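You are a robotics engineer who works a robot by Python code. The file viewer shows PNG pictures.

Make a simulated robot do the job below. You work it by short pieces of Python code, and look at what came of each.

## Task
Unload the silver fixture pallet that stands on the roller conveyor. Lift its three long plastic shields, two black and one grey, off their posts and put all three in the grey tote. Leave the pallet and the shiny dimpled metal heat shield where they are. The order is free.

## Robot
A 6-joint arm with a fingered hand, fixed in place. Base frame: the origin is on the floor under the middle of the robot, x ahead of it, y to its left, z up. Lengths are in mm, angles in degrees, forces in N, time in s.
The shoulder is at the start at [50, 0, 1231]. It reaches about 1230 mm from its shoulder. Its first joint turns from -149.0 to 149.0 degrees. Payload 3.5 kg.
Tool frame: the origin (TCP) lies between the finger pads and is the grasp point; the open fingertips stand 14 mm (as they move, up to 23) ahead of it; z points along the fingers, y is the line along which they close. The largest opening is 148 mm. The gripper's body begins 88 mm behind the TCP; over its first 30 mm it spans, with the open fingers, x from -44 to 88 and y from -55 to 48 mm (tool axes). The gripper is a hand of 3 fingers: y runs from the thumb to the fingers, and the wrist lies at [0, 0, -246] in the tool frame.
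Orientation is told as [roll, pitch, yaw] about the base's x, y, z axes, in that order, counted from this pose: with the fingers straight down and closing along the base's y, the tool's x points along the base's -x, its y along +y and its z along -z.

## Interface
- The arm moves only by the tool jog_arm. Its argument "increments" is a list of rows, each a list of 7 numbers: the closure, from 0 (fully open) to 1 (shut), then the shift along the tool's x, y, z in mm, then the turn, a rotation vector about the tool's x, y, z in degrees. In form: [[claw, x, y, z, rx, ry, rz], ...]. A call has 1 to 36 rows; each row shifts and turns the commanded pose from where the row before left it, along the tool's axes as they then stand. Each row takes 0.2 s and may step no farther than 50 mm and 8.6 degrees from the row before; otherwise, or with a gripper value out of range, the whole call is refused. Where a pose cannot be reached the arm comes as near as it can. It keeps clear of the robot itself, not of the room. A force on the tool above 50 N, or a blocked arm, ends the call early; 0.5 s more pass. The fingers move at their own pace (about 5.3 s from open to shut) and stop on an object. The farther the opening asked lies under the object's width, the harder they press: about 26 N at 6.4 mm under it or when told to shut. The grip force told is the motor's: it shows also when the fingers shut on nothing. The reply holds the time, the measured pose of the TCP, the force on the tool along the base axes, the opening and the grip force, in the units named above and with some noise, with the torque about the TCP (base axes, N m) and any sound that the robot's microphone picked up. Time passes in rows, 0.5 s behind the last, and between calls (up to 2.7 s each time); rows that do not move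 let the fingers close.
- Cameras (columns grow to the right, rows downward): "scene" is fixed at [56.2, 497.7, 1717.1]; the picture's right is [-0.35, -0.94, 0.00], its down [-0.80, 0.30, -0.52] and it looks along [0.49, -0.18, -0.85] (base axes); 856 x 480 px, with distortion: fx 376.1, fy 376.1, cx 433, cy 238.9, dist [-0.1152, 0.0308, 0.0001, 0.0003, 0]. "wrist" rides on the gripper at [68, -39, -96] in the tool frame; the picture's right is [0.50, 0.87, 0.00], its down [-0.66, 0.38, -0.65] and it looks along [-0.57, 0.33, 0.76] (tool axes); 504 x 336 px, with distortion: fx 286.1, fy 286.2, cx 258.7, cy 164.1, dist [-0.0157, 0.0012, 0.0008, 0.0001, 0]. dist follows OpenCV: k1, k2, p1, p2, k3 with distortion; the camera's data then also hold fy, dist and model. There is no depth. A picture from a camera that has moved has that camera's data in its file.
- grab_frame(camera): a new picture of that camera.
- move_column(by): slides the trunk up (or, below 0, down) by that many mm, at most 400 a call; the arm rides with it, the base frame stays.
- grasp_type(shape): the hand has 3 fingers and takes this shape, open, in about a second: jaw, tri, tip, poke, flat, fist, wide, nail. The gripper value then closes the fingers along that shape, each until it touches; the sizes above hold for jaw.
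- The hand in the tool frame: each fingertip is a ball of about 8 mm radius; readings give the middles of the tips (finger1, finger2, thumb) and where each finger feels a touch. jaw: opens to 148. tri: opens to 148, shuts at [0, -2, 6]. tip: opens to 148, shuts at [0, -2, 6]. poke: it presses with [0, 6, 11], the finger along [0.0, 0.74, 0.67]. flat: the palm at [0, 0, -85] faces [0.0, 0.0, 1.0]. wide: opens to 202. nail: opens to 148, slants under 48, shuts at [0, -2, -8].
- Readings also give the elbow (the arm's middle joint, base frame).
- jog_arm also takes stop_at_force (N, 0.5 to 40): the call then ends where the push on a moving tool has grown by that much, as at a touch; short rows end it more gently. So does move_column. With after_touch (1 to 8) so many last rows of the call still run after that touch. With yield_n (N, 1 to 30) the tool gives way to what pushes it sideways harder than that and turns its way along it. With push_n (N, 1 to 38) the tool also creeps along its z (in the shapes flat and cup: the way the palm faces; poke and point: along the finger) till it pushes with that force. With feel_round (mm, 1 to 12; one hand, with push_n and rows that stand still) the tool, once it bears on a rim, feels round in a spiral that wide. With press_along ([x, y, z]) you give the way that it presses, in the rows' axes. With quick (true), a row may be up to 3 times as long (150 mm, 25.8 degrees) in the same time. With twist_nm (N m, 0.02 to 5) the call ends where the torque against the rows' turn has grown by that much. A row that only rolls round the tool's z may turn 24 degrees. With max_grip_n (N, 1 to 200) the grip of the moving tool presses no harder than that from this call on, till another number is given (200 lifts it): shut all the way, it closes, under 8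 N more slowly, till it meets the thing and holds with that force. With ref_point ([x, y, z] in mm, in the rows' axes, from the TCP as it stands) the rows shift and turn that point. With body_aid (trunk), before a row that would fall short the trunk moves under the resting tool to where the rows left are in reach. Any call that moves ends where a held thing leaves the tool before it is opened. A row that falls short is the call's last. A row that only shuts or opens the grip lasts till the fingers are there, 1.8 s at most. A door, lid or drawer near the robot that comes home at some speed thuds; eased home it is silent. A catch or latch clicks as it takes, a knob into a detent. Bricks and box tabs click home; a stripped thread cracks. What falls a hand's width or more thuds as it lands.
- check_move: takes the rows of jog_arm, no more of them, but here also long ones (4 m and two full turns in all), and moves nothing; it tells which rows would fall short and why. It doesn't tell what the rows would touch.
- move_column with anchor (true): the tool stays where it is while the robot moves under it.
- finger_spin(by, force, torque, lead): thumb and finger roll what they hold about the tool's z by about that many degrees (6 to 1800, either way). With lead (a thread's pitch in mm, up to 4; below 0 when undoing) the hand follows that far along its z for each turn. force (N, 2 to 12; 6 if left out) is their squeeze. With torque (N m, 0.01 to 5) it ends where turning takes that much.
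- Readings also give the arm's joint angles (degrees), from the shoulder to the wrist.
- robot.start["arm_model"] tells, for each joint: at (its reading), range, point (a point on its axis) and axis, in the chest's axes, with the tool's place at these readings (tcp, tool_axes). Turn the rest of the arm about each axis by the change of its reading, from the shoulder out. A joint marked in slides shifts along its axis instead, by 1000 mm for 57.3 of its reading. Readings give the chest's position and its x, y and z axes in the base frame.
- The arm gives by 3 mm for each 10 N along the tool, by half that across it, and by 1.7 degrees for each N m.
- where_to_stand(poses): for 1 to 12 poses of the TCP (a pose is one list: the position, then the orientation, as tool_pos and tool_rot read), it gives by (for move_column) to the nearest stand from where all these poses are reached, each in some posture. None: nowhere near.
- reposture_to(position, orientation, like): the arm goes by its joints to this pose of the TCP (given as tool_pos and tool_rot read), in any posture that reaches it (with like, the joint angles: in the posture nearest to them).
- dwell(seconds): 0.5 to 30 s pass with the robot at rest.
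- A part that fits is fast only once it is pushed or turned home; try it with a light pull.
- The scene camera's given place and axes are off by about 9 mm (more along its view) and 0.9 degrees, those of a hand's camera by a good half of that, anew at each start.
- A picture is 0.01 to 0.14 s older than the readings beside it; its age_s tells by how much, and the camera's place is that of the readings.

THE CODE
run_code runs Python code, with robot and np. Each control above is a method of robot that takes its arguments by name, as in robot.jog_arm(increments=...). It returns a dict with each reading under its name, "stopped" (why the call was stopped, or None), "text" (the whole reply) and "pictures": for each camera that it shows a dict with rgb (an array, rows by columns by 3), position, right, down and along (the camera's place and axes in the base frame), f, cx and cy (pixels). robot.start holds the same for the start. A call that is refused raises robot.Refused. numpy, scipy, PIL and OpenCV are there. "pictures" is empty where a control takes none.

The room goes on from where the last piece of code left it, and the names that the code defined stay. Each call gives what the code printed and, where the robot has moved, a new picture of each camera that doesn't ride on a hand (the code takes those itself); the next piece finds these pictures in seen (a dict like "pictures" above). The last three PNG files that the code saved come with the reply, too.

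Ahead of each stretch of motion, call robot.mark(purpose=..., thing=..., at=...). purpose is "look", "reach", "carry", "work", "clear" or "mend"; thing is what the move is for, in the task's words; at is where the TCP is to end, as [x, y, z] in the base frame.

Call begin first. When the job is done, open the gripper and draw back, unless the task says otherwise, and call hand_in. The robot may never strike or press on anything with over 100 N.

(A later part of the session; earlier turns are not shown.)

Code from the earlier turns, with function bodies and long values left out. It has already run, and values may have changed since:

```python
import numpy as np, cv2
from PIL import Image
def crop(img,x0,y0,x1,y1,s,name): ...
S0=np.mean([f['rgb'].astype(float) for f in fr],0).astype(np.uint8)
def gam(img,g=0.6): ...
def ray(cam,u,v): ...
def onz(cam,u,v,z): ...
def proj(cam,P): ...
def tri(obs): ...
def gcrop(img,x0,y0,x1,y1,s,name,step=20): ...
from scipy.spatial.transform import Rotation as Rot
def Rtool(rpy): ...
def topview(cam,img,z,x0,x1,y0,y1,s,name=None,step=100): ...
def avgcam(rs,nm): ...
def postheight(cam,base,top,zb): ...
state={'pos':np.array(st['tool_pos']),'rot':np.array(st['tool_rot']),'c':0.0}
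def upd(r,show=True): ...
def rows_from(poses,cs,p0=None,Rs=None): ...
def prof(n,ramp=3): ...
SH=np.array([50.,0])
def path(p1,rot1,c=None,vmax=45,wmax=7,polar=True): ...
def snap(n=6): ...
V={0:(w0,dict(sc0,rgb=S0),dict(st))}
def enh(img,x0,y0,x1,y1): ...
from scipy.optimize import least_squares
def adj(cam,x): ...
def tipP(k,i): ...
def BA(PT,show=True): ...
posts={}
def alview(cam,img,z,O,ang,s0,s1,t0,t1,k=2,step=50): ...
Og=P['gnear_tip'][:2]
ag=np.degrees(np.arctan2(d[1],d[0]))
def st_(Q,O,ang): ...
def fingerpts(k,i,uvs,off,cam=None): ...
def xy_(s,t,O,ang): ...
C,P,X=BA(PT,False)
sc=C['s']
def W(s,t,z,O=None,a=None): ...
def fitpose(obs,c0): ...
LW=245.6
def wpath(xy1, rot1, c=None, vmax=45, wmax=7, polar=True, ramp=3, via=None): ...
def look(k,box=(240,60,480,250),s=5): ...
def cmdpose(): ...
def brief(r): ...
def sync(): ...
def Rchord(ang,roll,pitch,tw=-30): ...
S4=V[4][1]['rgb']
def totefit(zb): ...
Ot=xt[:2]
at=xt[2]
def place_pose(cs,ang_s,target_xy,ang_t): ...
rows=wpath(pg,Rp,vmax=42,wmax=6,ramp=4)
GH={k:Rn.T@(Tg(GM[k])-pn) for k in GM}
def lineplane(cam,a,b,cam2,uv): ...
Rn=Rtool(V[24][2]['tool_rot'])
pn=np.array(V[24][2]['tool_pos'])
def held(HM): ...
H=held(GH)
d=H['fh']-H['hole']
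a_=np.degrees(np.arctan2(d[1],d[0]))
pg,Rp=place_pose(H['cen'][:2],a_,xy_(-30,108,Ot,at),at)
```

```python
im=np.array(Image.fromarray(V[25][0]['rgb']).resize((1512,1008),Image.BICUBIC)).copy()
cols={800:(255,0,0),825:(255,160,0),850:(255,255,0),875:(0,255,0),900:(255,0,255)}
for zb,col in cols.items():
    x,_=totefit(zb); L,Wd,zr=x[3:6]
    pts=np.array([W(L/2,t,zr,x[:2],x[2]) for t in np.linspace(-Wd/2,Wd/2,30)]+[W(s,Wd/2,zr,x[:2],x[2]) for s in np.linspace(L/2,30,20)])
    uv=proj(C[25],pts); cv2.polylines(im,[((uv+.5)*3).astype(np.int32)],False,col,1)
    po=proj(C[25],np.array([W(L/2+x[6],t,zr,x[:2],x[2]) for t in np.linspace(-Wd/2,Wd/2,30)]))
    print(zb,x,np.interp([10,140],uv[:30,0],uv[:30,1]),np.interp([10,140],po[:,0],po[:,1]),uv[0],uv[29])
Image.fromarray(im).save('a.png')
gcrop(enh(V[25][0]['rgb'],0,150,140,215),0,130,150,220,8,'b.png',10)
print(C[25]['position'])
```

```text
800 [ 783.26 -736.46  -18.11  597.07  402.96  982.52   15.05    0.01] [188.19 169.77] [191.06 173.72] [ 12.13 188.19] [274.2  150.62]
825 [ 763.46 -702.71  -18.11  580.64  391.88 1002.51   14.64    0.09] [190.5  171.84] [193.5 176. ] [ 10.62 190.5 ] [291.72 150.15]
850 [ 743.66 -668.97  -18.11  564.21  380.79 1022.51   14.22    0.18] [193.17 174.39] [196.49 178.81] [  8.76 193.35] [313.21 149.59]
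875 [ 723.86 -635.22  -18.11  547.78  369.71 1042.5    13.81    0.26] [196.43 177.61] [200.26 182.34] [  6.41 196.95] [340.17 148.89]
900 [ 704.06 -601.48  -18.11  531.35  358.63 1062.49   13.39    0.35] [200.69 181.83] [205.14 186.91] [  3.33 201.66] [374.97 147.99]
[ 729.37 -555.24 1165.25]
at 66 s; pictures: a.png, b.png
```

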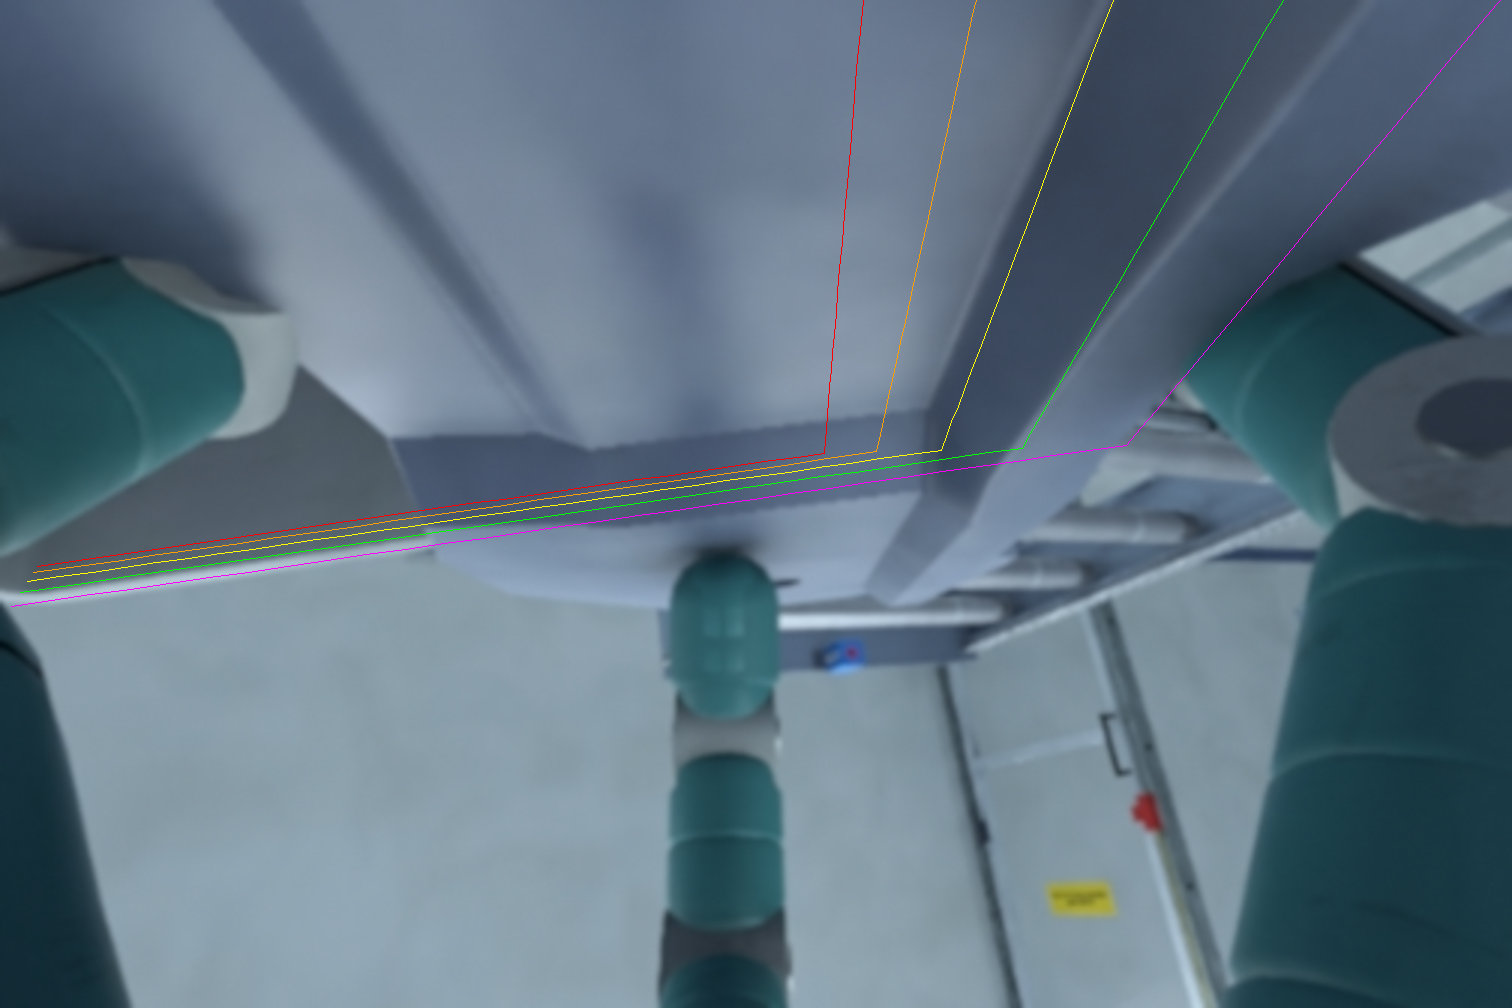

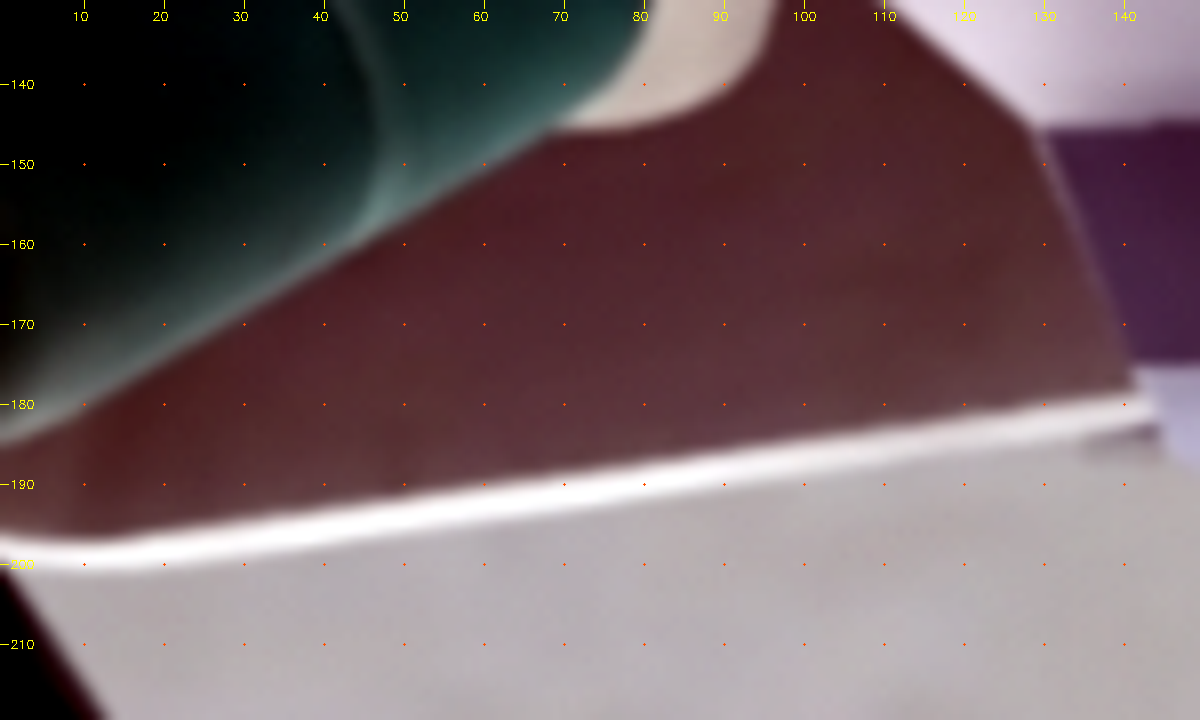

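```python
r=brief(robot.move_column(by=-70,stop_at_force=3))
look(26,(540,0,856,240),4)
def rimoverlay(k,zbs):
    im=np.array(Image.fromarray(V[k][0]['rgb']).resize((1512,1008),Image.BICUBIC)).copy()
    for zb,col in zip(zbs,[(255,0,0),(255,255,0),(0,255,0),(255,0,255)]):
        x,_=totefit(zb); L,Wd,zr=x[3:6]
        pts=np.array([W(L/2,t,zr,x[:2],x[2]) for t in np.linspace(-Wd/2,Wd/2,30)]+[W(s,Wd/2,zr,x[:2],x[2]) for s in np.linspace(L/2,100,20)])
        uv=proj(C[k],pts); cv2.polylines(im,[((uv+.5)*3).astype(np.int32)],False,col,1)
    Image.fromarray(im).save('a.png')
rimoverlay(26,(860,875,890))
```

```text
{'time_s': 68.2, 'tool_pos': [828.8, -586.2, 1096.4], 'tool_rot': [22.9, -18.9, -55.0], 'wrist_force': [0.0, -0.7, -1.4], 'mean force': None, 'ft_torque': [-0.11, -0.44, -0.02], 'opening': 80.0, 'gripper_force': 25.7, 'fingertips': [[39.2, 22.6, 2.7], [-30.7, 14.6, 3.2], [0.4, -55.1, 4.6]], 'touch': [[49.8, 26.7, -18.5], [-32.8, 9.8, 13.1], [3.1, -55.0, -16.6]], 'stopped': 'the force on the tool changed by as much as was asked; the commanded pose is now the measured one'}
   joint angles: [41.4, 0.0, 11.9, 13.2, 19.3, -67.5, -84.1]
   trunk travel left (down, up): [-825.0, 145.0]
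   stopped: the force on the tool changed by as much as was asked; the commanded pose is now the measured one
at 68 s; pictures: scene, b.png, a.png
```

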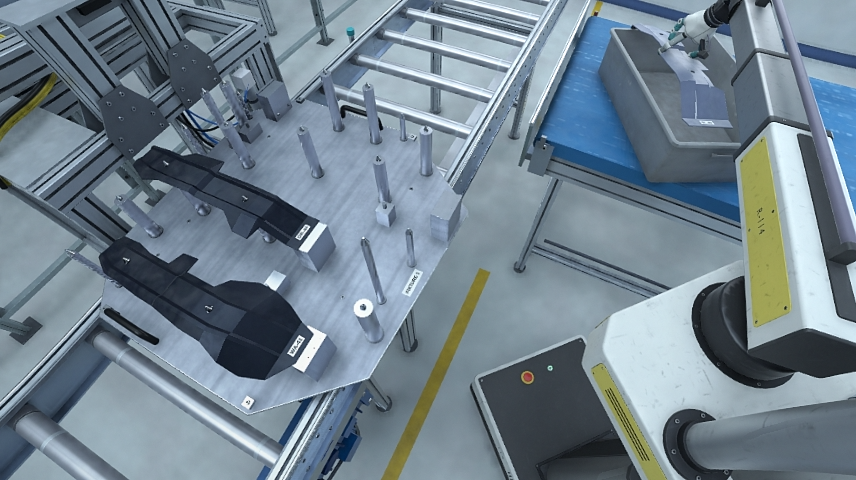

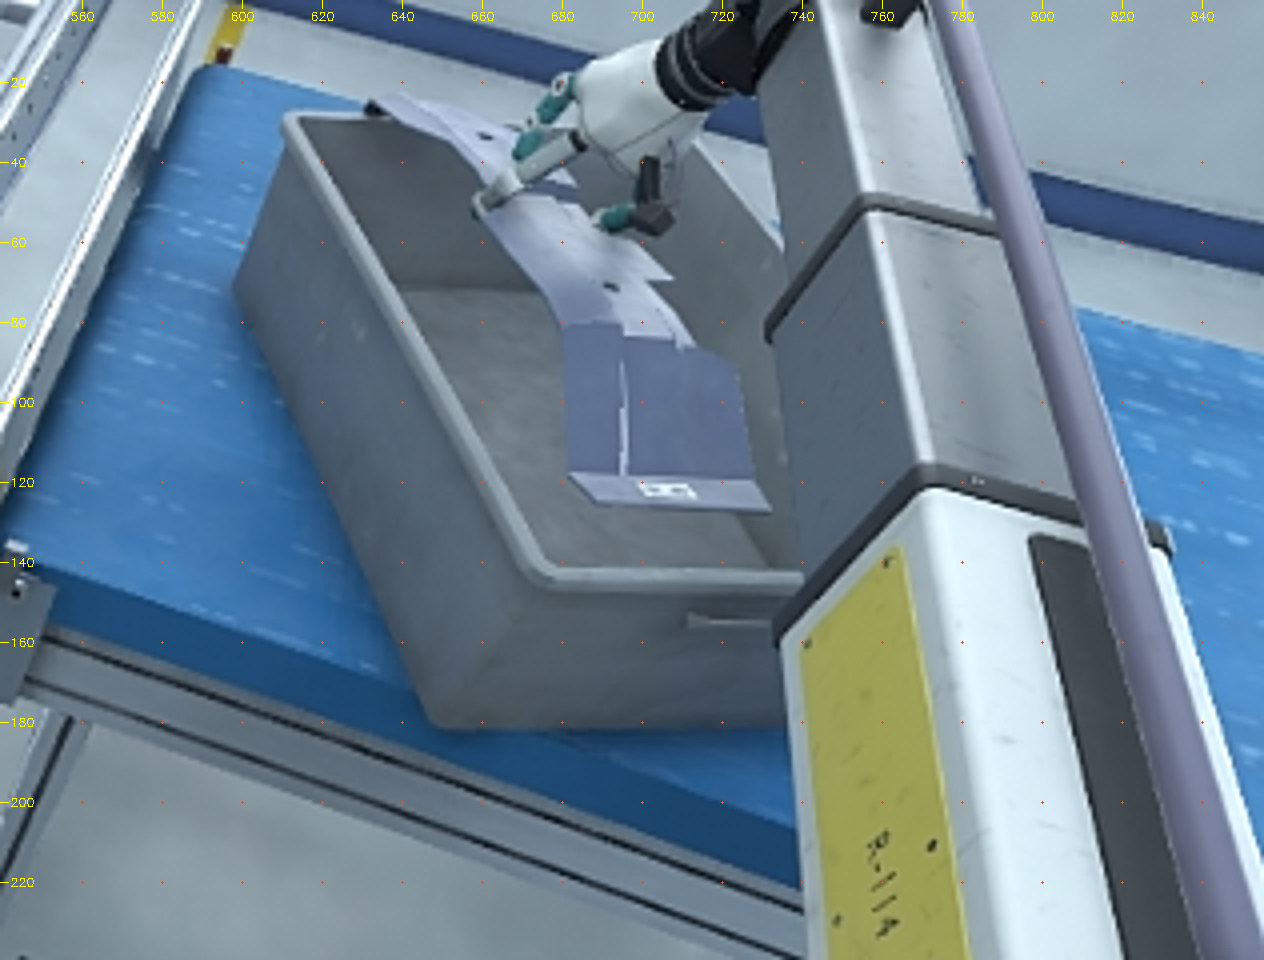

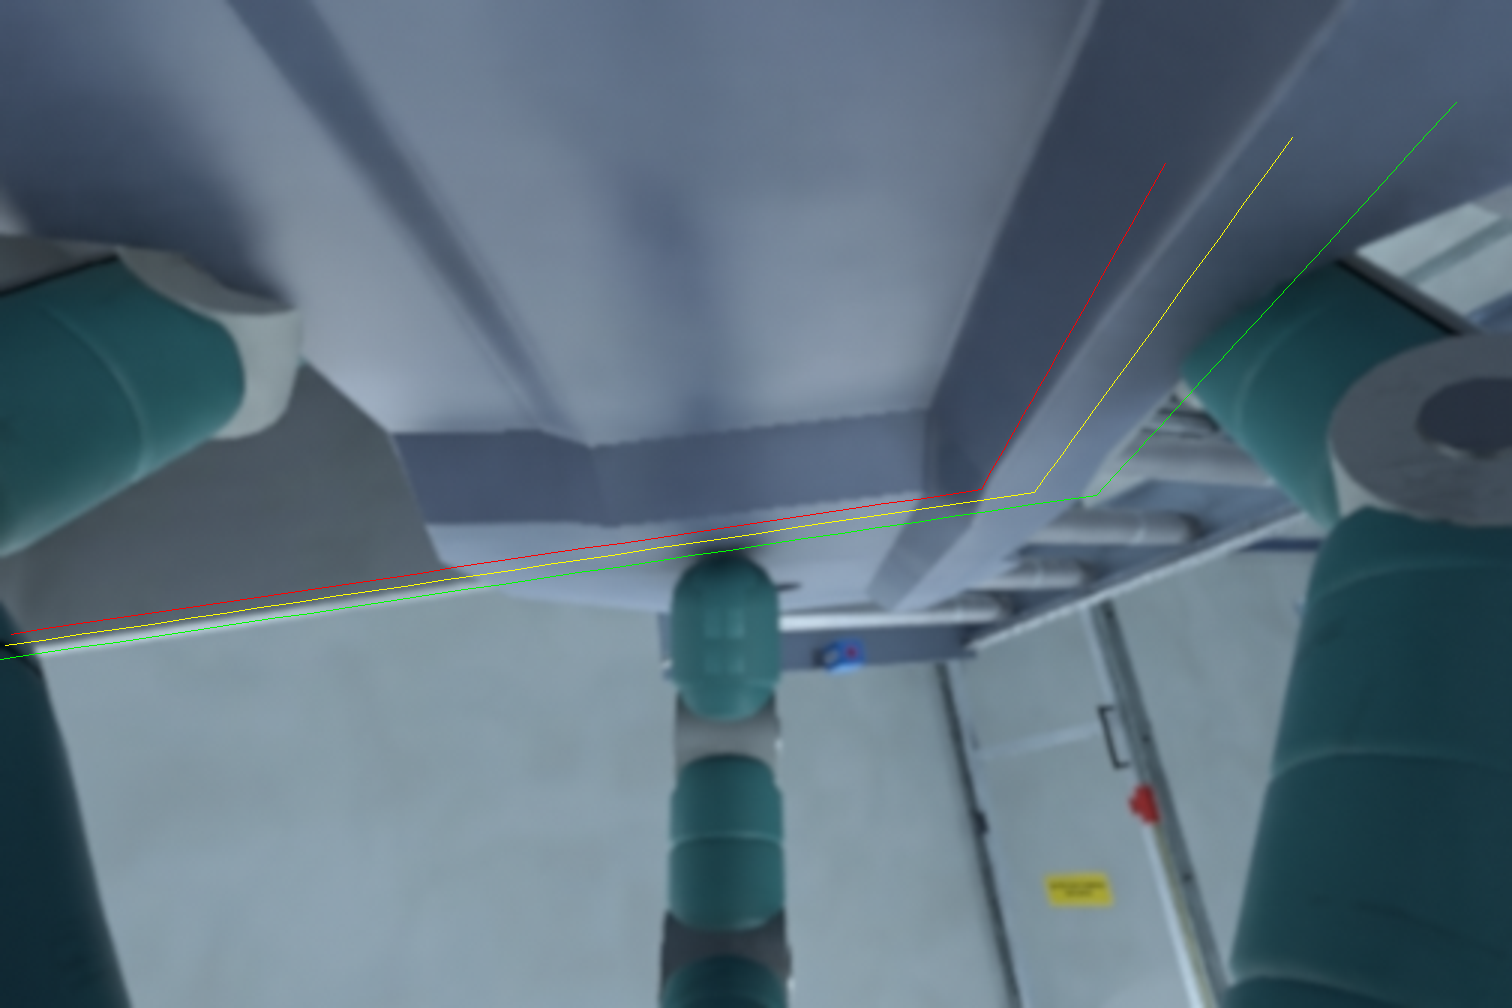

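```python
def incam(cam,k):
    r=V[k][2];R=Rtool(r['tool_rot']);p=np.array(r['tool_pos']);c=dict(cam);c['position']=R.T@(cam['position']-p)
    for n in('right','down','along'): c[n]=R.T@cam[n]
    return c
def toW(k,q): r=V[k][2];return np.array(r['tool_pos'])+Rtool(r['tool_rot'])@q
for nm,o in dict(fl=[(23,243,102.3),(25,632.3,23.5)],nl=[(23,441,167.7),(24,697.3,80),(25,695.3,116.7)],nr=[(23,466.5,124.5),(24,743.7,80.7),(25,740.3,118.5)],fh=[(23,286,87.3),(25,664,27.7)],hole=[(23,370.5,104),(24,694.5,27),(25,697,63)]).items():
    q,e=tri([(incam(sc,k),u,v) for k,u,v in o]); GH[nm]=q
    print(nm,e,st_(toW(23,q),Og,ag),st_(toW(25,q),Ot,at),st_(toW(26,q),Ot,at))
for zb in (870,875,880,885):
    x,_=totefit(zb);c=st_(np.r_[x[:2],0],Ot,at);print(zb,x[5],c[0]-x[3]/2,c[0]+x[3]/2,c[1]-x[4]/2,c[1]+x[4]/2)
Image.fromarray(np.vstack([np.array(Image.fromarray(V[k][1]['rgb'][10:50,600:700]).resize((1200,480),Image.BICUBIC)) for k in (25,26)])).save('a.png')
gcrop(V[26][1]['rgb'],660,110,750,160,12,'b.png',10)
```

```text
fl [1.5, 1.5] [ 347.68   39.46 1137.44] [ 261.5   143.52 1059.22] [ 261.53  143.78 1039.65]
nl [0.6, 0.7, 0.7] [-191.18   66.58 1182.28] [-277.12  179.4  1100.59] [-277.68  179.52 1072.69]
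nr [0.3, 0.9, 0.7] [-186.82  -70.59 1177.82] [-274.9    42.15 1097.04] [-275.43   42.3  1068.26]
fh [0.9, 0.9] [ 214.75    6.21 1197.71] [ 127.71  112.76 1118.89] [ 126.8   112.65 1096.98]
hole [0.2, 0.5, 0.4] [  -3.05   -0.89 1216.67] [ -90.29  109.2  1136.56] [ -91.46  109.04 1111.16]
870 1038.5003935936695 -298.9792419244238 252.08438164160492 -165.22884986260988 206.6992699327609
875 1042.4988931044197 -303.19812503558177 244.57957568113426 -158.9367208854629 210.77472211996715
880 1046.4974054978688 -307.4170024602532 237.07472860664944 -152.64455512691183 214.85016946995955
885 1050.4959177265755 -311.63588206133085 229.56987941312792 -146.35239264783536 218.92561906094073
at 68 s; pictures: a.png, b.png
```

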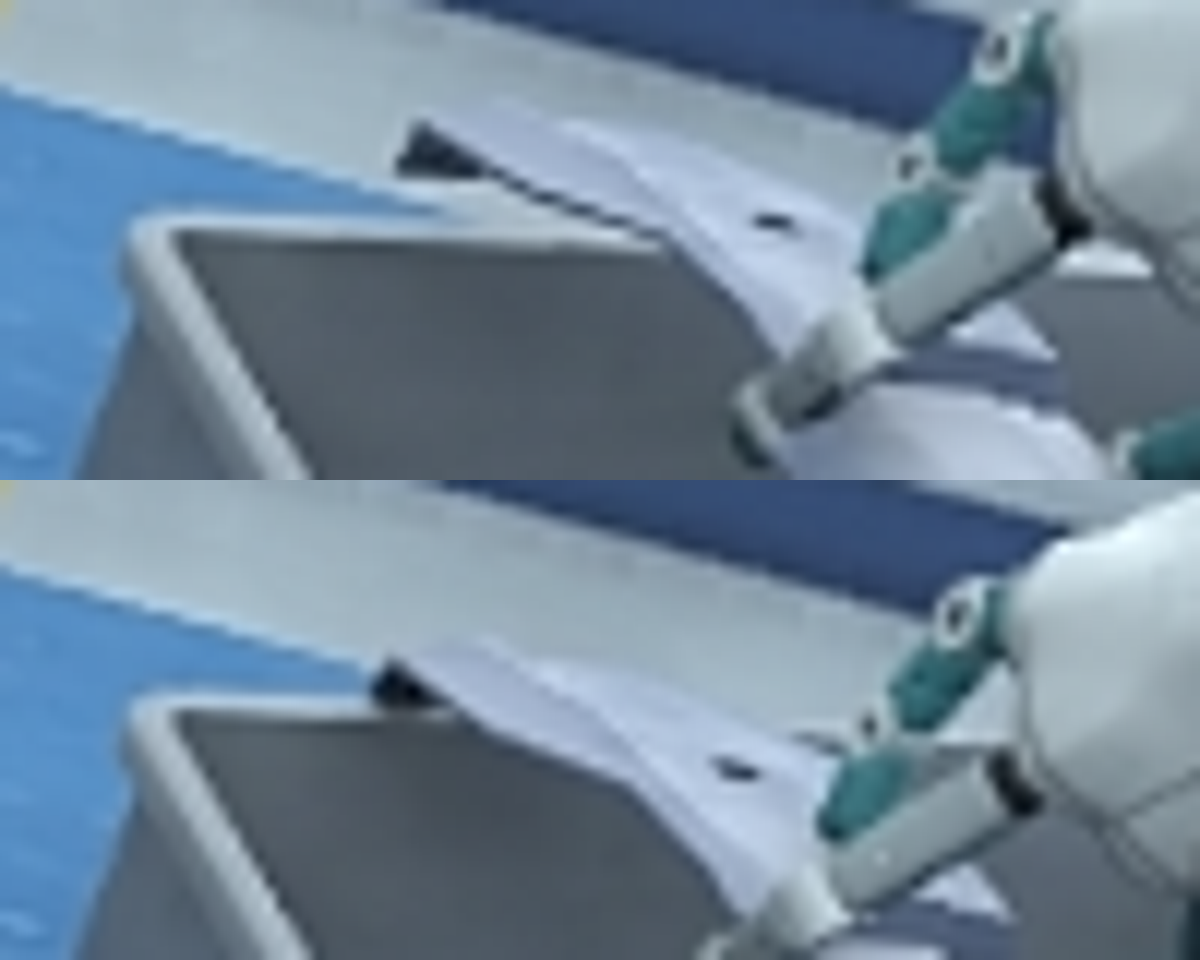

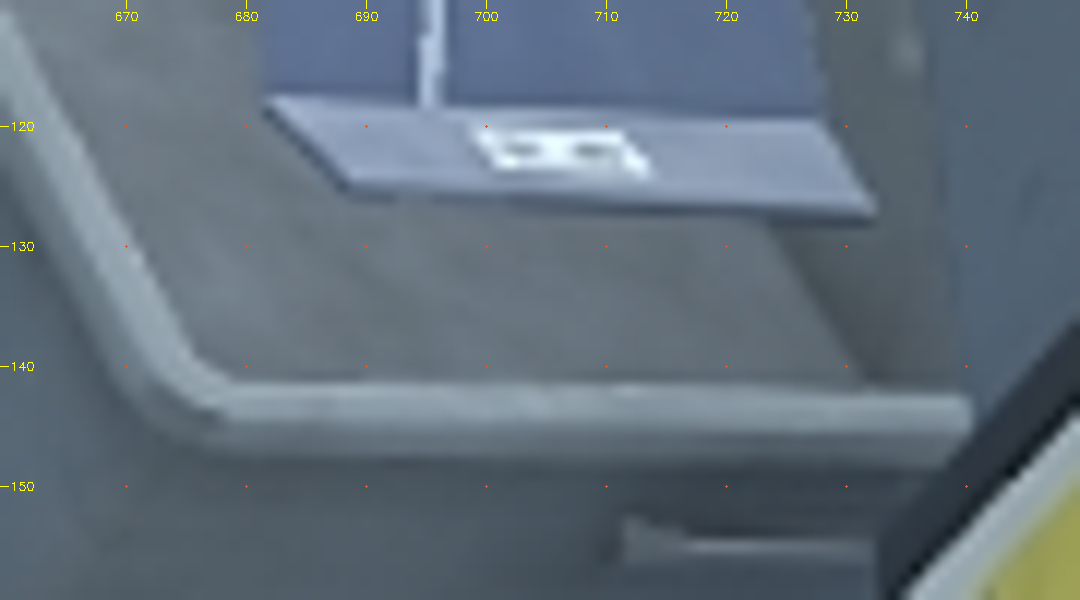

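```python
from scipy.ndimage import map_coordinates, gaussian_filter
def edgepts(img,a,b,sign,half=2.5,n=40):
    g=gaussian_filter(img.astype(float).mean(2),0.5); a=np.array(a,float);b=np.array(b,float);d=(b-a)/np.linalg.norm(b-a);nn=np.array([-d[1],d[0]]);out=[]
    ts=np.arange(-half,half+.01,.1)
    for f in np.linspace(0,1,n):
        p=a+(b-a)*f; q=p+ts[:,None]*nn; v=map_coordinates(g,[q[:,1],q[:,0]],order=3); out.append(q[np.argmax(sign*np.gradient(v))])
    return np.array(out)
Sm=((S0.astype(float)+S4)/2)
ED={'far_in':edgepts(Sm,(620,29.3),(703,33.3),-1,1.8),'near_in':edgepts(Sm,(684,141.2),(788,142),1,1.8),'left_in':edgepts(Sm,(617,33),(673,135),1,1.8),'right_in':edgepts(Sm,(738,64),(790,133),-1,2.0),'far_out':edgepts(Sm,(645,28.3),(703,31),1,1.2)}
for k,v in ED.items(): print(k,v[[0,13,26,39]].round(1).tolist())
WE={25:edgepts(V[25][0]['rgb'],(20,196),(135,179),1,2.5),26:edgepts(V[26][0]['rgb'],(20,214.5),(145,193.5),1,2.5)}
def ldist(cam,A,B,pts):
    o=cam['position'];n=np.cross(A-o,B-o);n/=np.linalg.norm(n); return np.array([ray(cam,*p)[1]@n for p in pts])*cam['f']
def rimfit(zr):
    def f(x):
        c=[W(a*x[3]/2,b*x[4]/2,zr,x[:2],x[2]) for a,b in[(1,1),(1,-1),(-1,-1),(-1,1)]]
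        return np.concatenate([ldist(sc,c[0],c[1],ED['far_in']),ldist(sc,c[1],c[2],ED['right_in']),ldist(sc,c[2],c[3],ED['near_in']),ldist(sc,c[3],c[0],ED['left_in'])])
    s=least_squares(f,[724,-635,-18,550,370],loss='soft_l1',f_scale=.5);x=s.x
    c=[W(a*x[3]/2,b*x[4]/2,zr,x[:2],x[2]) for a,b in[(1,1),(1,-1)]]
    return x,s.fun.std(),[ldist(C[k],c[0],c[1],WE[k]).reshape(2,-1).mean(1) for k in WE]
for zr in (1025,1032,1039,1046):
    x,e,w_=rimfit(zr);print(zr,x,e,w_,{k:st_(toW(25,GH[k]),x[:2],x[2])[:2] for k in('fl','nl','nr')})
```

```text
far_in [[620.0, 28.8], [647.7, 29.8], [675.4, 31.6], [703.0, 32.8]]
near_in [[684.0, 141.4], [718.7, 141.6], [753.3, 142.4], [788.0, 142.6]]
left_in [[616.0, 33.5], [635.6, 67.0], [654.8, 100.8], [673.4, 134.8]]
right_in [[737.1, 64.7], [755.1, 87.2], [773.0, 109.8], [790.6, 132.5]]
far_out [[645.0, 28.2], [664.3, 29.2], [683.7, 30.2], [703.0, 31.2]]
1025 [ 741.86 -667.77  -18.03  575.74  389.66] 0.0945643225093278 [array([-1.11, -1.28]), array([-3.68, -4.1 ])] {'fl': array([263.8 , 142.56]), 'nl': array([-274.77,  179.22]), 'nr': array([-272.75,   41.97])}
1032 [ 734.92 -655.93  -18.03  569.85  385.67] 0.09456432256044033 [array([-0.2 , -0.29]), array([-2.12, -2.39])] {'fl': array([274.06, 133.44]), 'nl': array([-264.5 ,  170.11]), 'nr': array([-262.49,   32.85])}
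1039 [ 727.98 -644.08  -18.03  563.96  381.69] 0.09456432255235142 [array([0.8, 0.8]), array([-0.43, -0.53])] {'fl': array([284.33, 124.32]), 'nl': array([-254.24,  160.99]), 'nr': array([-252.22,   23.73])}
1046 [ 721.04 -632.23  -18.03  558.07  377.7 ] 0.09456432257171964 [array([1.89, 1.99]), array([1.43, 1.51])] {'fl': array([294.59, 115.21]), 'nl': array([-243.98,  151.87]), 'nr': array([-241.96,   14.61])}
at 68 s; pictures: none, as the robot has not moved
```

```python
x,_,_=rimfit(1040); Ot=x[:2]; at=x[2]; TL,TW,ZR=x[3],x[4],1040
sync(); tgt=state['pos'][:2]+xy_(-17,8,[0,0],at)
robot.mark(purpose='carry',thing='grey plastic shield',at=[float(tgt[0]),float(tgt[1]),920])
r=brief(robot.jog_arm(increments=wpath(tgt,state['rot'],vmax=10,polar=False)))
r=brief(robot.move_column(by=-55,stop_at_force=3))
look(27,(540,0,856,240),4)
for k in('fl','nl','nr'): print(k,st_(toW(27,GH[k]),Ot,at))
```

```text
{'time_s': 69.0, 'tool_pos': [816.6, -573.0, 1095.6], 'tool_rot': [22.6, -18.7, -55.0], 'wrist_force': [0.4, -0.4, -2.0], 'mean force': None, 'ft_torque': [-0.07, -0.16, -0.03], 'opening': 80.1, 'gripper_force': 22.9, 'fingertips': [[39.2, 22.6, 2.7], [-30.7, 14.6, 3.2], [0.4, -55.1, 4.6]], 'touch': [[49.9, 25.4, -18.6], [-32.6, 8.6, 13.6], [2.9, -54.7, -15.8]], 'stopped': None}
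   joint angles: [41.3, 0.0, 11.4, 12.7, 19.1, -67.7, -83.9]
   trunk travel left (down, up): [-825.0, 145.0]
{'time_s': 73.2, 'tool_pos': [814.8, -574.1, 1040.5], 'tool_rot': [22.5, -18.5, -54.9], 'wrist_force': [-1.0, -0.6, -2.0], 'mean force': None, 'ft_torque': [-0.06, -0.21, 0.02], 'opening': 80.5, 'gripper_force': 23.0, 'fingertips': [[39.8, 22.1, 4.0], [-30.7, 14.6, 3.2], [0.4, -55.1, 4.6]], 'touch': [[50.0, 25.3, -18.3], [-33.8, 9.3, 12.3], [3.5, -54.9, -15.6]], 'stopped': None}
   joint angles: [41.3, 0.0, 11.4, 12.7, 19.1, -67.8, -83.9]
   trunk travel left (down, up): [-770.0, 200.0]
fl [268.22 130.29 981.74]
nl [-270.57  167.12 1019.89]
nr [-268.63   29.89 1015.58]
at 73 s; pictures: scene, a.png, b.png
```

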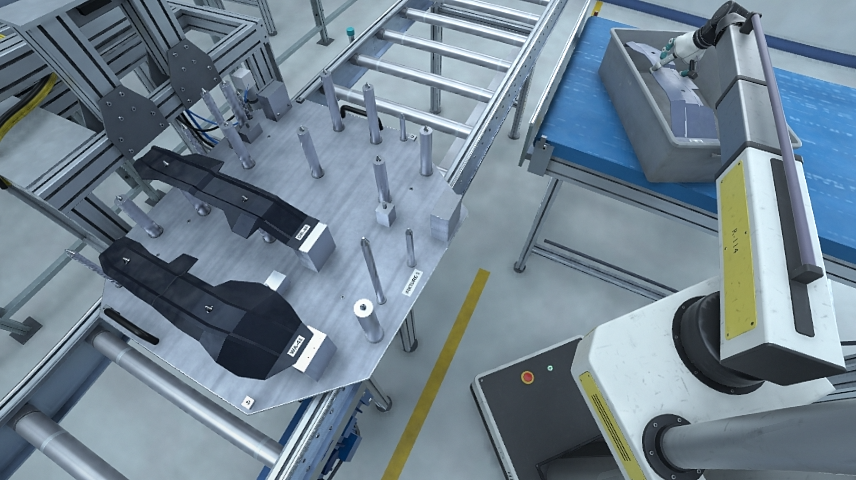

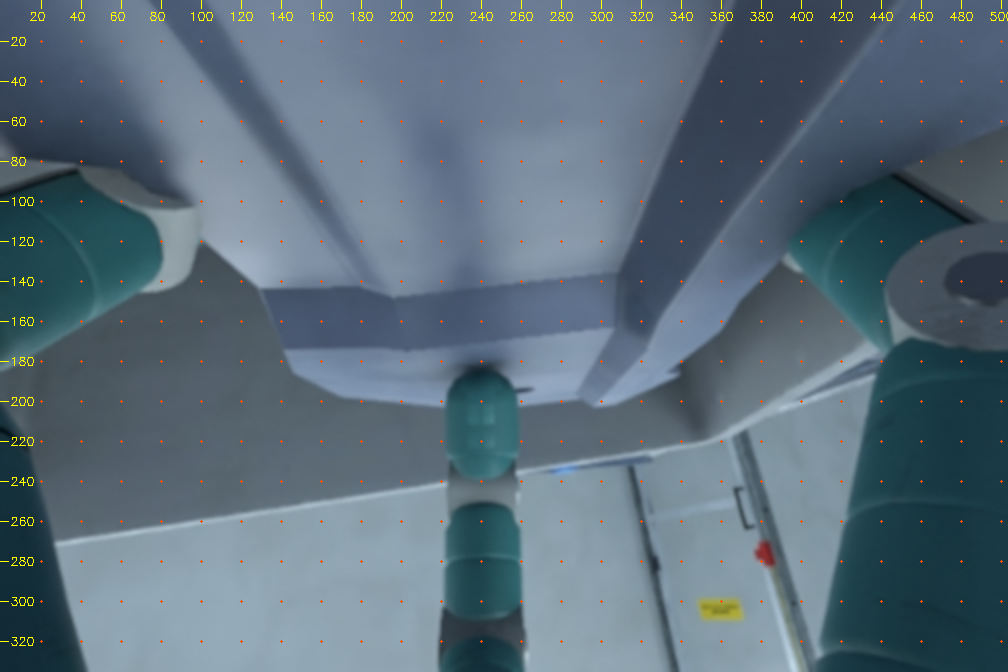

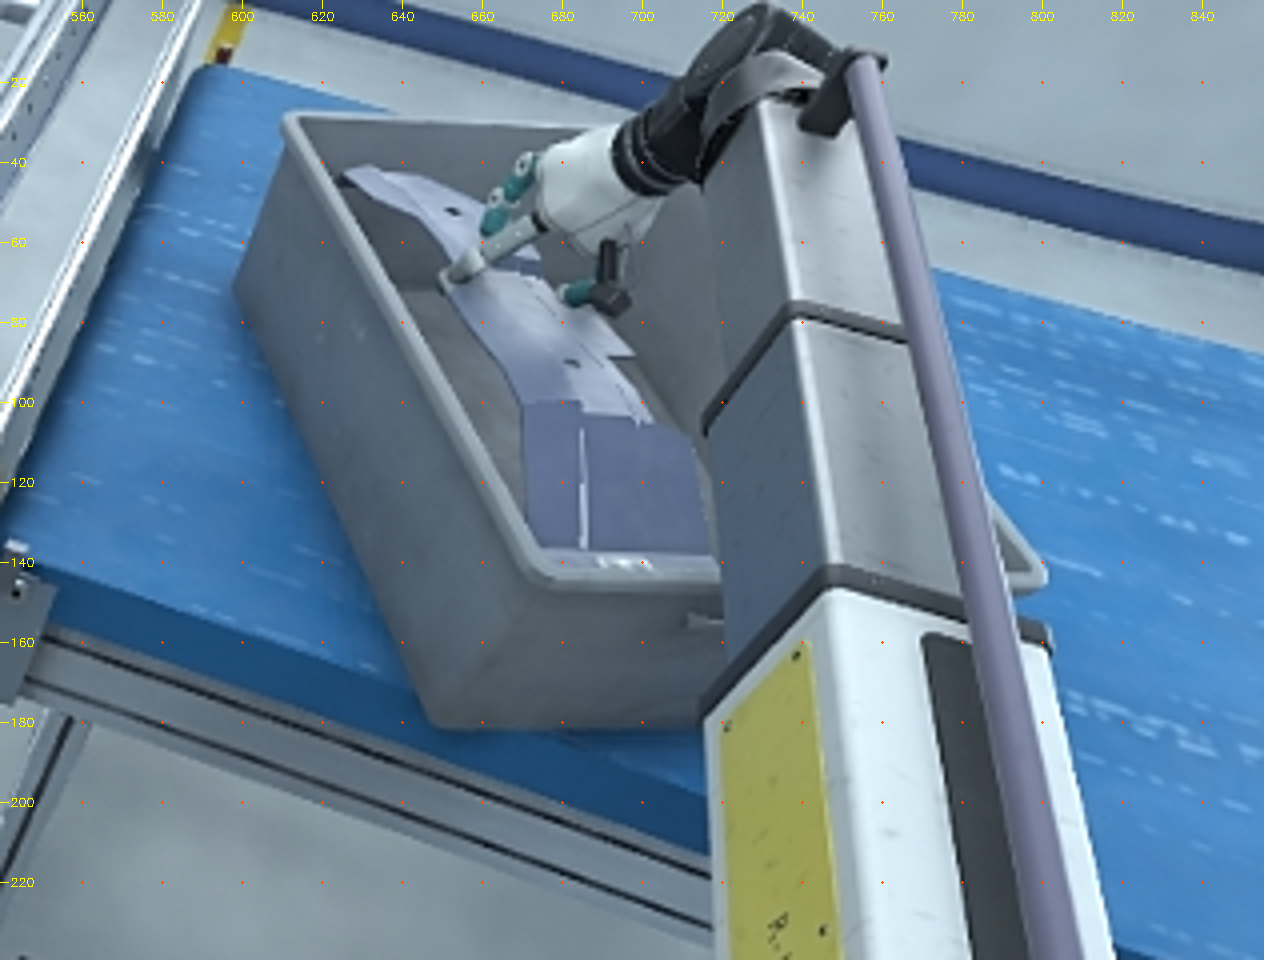

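```python
def tilt_about(cen,axis,deg):
    Q=Rot.from_rotvec(np.radians(deg)*np.array(axis)).as_matrix(); return cen+Q@(state['pos']-cen),Q@Rtool(state['rot'])
nt=np.r_[xy_(0,1,[0,0],at),0]
sync();H=held(GH);cen=(H['fl']+(H['nl']+H['nr'])/2)/2
p1,R1=tilt_about(cen,nt,-3.5)
print({k:st_(p1+R1@GH[k],Ot,at) for k in('fl','nl','nr')})
brief(robot.jog_arm(increments=wpath(p1,R1,polar=False,wmax=2)))
low=min(v[2] for k,v in held(GH).items() if k in('fl','nl','nr')); print(low)
brief(robot.move_column(by=float(897-low)))
r=brief(robot.move_column(by=-35,stop_at_force=3))
look(28,(540,0,856,240),4)
for k in('fl','nl','nr'): print(k,st_(toW(28,GH[k]),Ot,at))
```

```text
{'fl': array([269.66, 131.05, 998.57]), 'nl': array([-270.47,  167.96, 1001.33]), 'nr': array([-268.27,   30.72,  997.34])}
{'time_s': 74.1, 'tool_pos': [813.5, -572.4, 1049.7], 'tool_rot': [24.7, -21.5, -55.6], 'wrist_force': [-0.3, 0.1, -2.0], 'mean force': None, 'ft_torque': [-0.09, -0.24, 0.01], 'opening': 80.6, 'gripper_force': 23.1, 'fingertips': [[39.8, 22.1, 4.0], [-30.7, 14.6, 3.2], [0.4, -55.1, 4.6]], 'touch': [[50.0, 25.8, -18.6], [-33.4, 9.0, 12.7], [3.2, -55.0, -16.2]], 'stopped': None}
   joint angles: [41.7, 0.0, 11.0, 12.3, 20.9, -64.9, -85.5]
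   trunk travel left (down, up): [-770.0, 200.0]
1004.0106784167103
{'time_s': 75.9, 'tool_pos': [813.4, -571.8, 941.0], 'tool_rot': [24.7, -21.5, -55.7], 'wrist_force': [0.5, -0.6, -2.9], 'mean force': None, 'ft_torque': [-0.1, -0.18, 0.0], 'opening': 80.6, 'gripper_force': 23.0, 'fingertips': [[39.8, 22.1, 4.0], [-30.7, 14.6, 3.2], [0.4, -55.1, 4.6]], 'touch': [[50.0, 26.0, -19.7], [-33.1, 9.2, 12.9], [3.4, -55.0, -16.4]], 'stopped': None}
   joint angles: [41.7, 0.0, 11.0, 12.3, 21.0, -64.9, -85.5]
   trunk travel left (down, up): [-663.0, 307.0]
{'time_s': 77.7, 'tool_pos': [814.4, -572.1, 927.8], 'tool_rot': [24.6, -21.7, -55.6], 'wrist_force': [-0.3, 0.0, -1.3], 'mean force': None, 'ft_torque': [-0.14, -0.47, 0.13], 'opening': 76.4, 'gripper_force': 22.7, 'fingertips': [[35.0, 26.7, 3.3], [-26.5, 13.8, 3.5], [-0.9, -52.3, 5.6]], 'touch': [[45.3, 30.1, -19.1], [-27.0, 8.5, 11.0], [2.3, -51.8, -12.7]], 'stopped': 'the force on the tool changed by as much as was asked; the commanded pose is now the measured one'}
   joint angles: [41.6, 0.0, 11.0, 12.3, 20.9, -64.7, -85.6]
   trunk travel left (down, up): [-650.0, 320.0]
   stopped: the force on the tool changed by as much as was asked; the commanded pose is now the measured one
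fl [270.61 131.81 882.35]
nl [-269.53  168.57  885.03]
nr [-267.28   31.31  881.74]
at 78 s; pictures: scene, a.png, b.png
```

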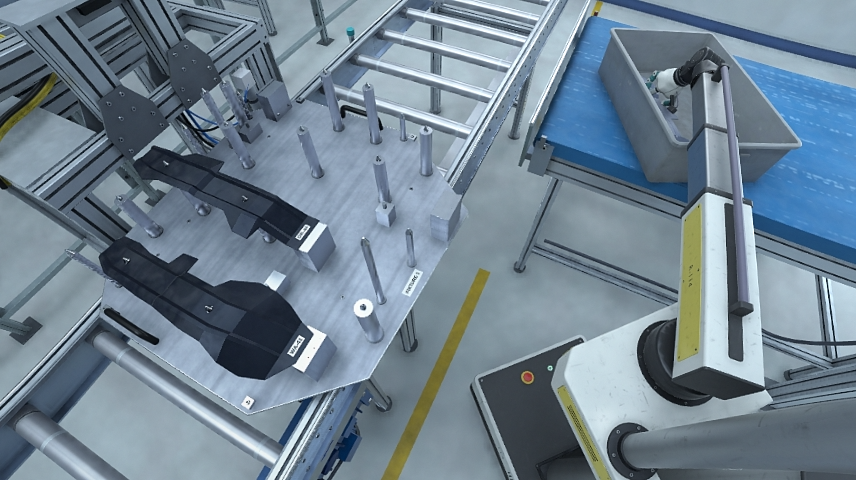

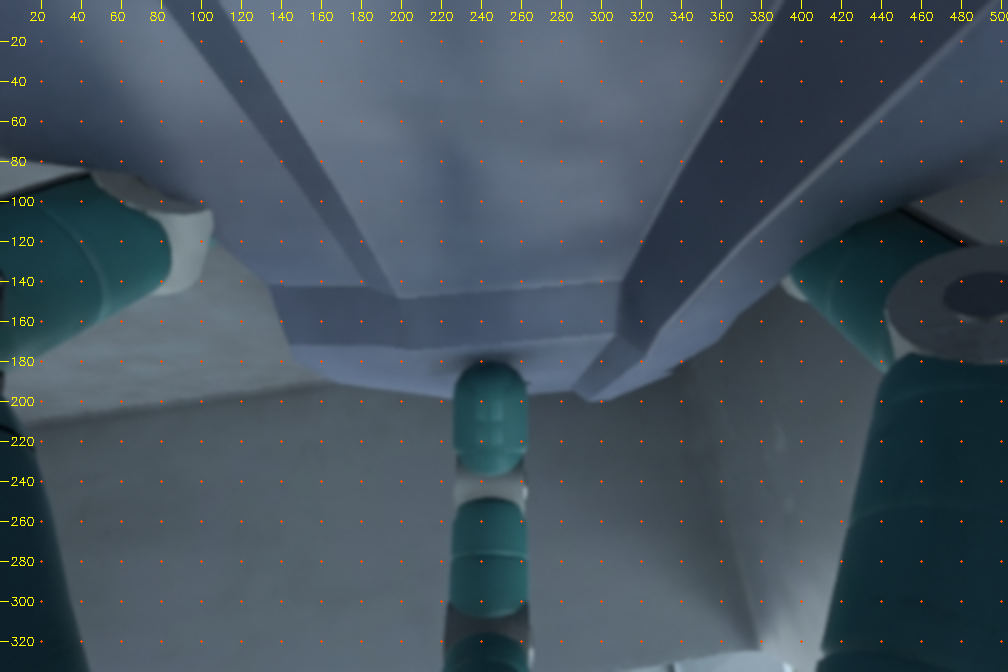

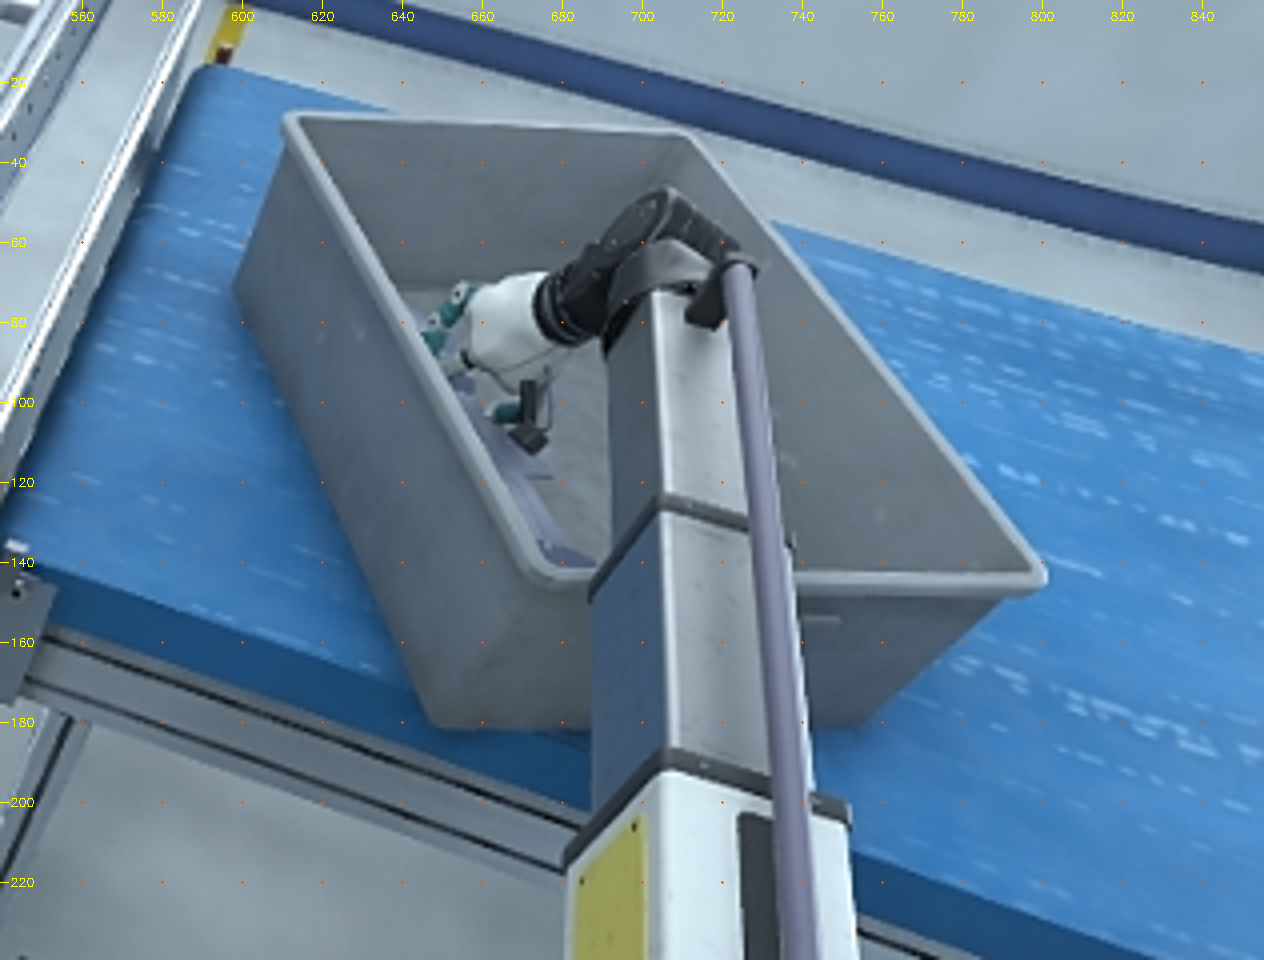

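```python
robot.mark(purpose='clear',thing='grey plastic shield',at=[814,-572,1190])
state['c']=0.386
brief(robot.jog_arm(increments=[[0.386,0,0,0,0,0,0]]))
if state['r']['opening']>115 and not state['r'].get('touch'):
    brief(robot.move_column(by=262))
look(29,(540,0,856,240),4)
am=np.degrees(np.arctan2(*(posts['mfar']-posts['mnear'])[[1,0]])); Om=P['mpin_tip'][:2]; print(am,Om)
for nm,o in dict(rtab=[('s',223.5,161.5),(2,298,307.5)],rtabroot=[('s',218.5,171.3),(2,323,312)],rslope=[('s',276.5,195.5),(2,406,237),(3,313,236)],bandnr=[('s',214,175.5),(2,329,313)],bandnl=[('s',200,188),(2,351,319)],
     kinkr=[('s',273,201.5),(2,413,238.5),(3,319.5,248)],kinkl=[('s',259.5,216),(2,439,249),(3,347.5,258.5)]).items():
    q,e=tri([(C[k],u,v) for k,u,v in o]);print(nm,st_(q,Om,am),e)
for n in('mpin_tip','mtabL','mtabLroot','mcornerR','mcornerL','mendR'): print(n,st_(P[n],Om,am))
for k,uv in [(3,(446,198)),(18,(440,188))]:
    B=onz(C[k],*uv,900);o,d=ray(sc,208.5,308.5);t=(B[:2]-o[:2])@d[:2]/(d[:2]@d[:2]);print(B,o+t*d)
```

```text
{'time_s': 80.5, 'tool_pos': [812.9, -574.0, 925.7], 'tool_rot': [24.5, -21.3, -55.6], 'wrist_force': [-0.7, 0.2, 1.2], 'mean force': [0.36, -0.04, -0.09], 'ft_torque': [0.04, -0.01, -0.02], 'opening': 126.4, 'gripper_force': 0.0, 'fingertips': [[61.7, 35.0, 6.0], [-61.2, 35.2, 5.8], [1.0, -69.1, 5.3]], 'touch': [[67.3, 29.1, -23.4], None, None], 'stopped': None}
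   joint angles: [41.7, 0.0, 11.0, 12.3, 20.8, -65.1, -85.4]
   trunk travel left (down, up): [-650.0, 320.0]
47.48210054438869 [676.26 710.65]
rtab [ 112.34  -68.   1070.2 ] [0.2, 0.2]
rtabroot [  99.05  -36.64 1074.4 ] [0.6, 0.6]
rslope [ -63.06  -39.02 1051.  ] [5.3, 4.1, 9.2]
bandnr [ 102.81  -23.28 1072.  ] [0.4, 0.4]
bandnl [ 107.92   19.39 1071.4 ] [0.7, 0.7]
kinkr [ -59.53  -24.38 1050.7 ] [0.5, 0.5, 0.9]
kinkl [ -56.32   20.21 1050.3 ] [1.9, 1.5, 0.5]
mpin_tip [   0.      0.   1073.48]
mtabL [ -54.25   75.34 1041.81]
mtabLroot [ -66.88   41.94 1046.16]
mcornerR [-118.22  -49.88  998.08]
mcornerL [-114.86   36.64  997.52]
mendR [-151.69  -48.5   997.37]
[425.44 793.33 900.  ] [ 425.76  792.95 1075.62]
[426.45 787.41 900.  ] [ 423.44  791.01 1079.67]
at 80 s; pictures: scene, a.png, b.png
```

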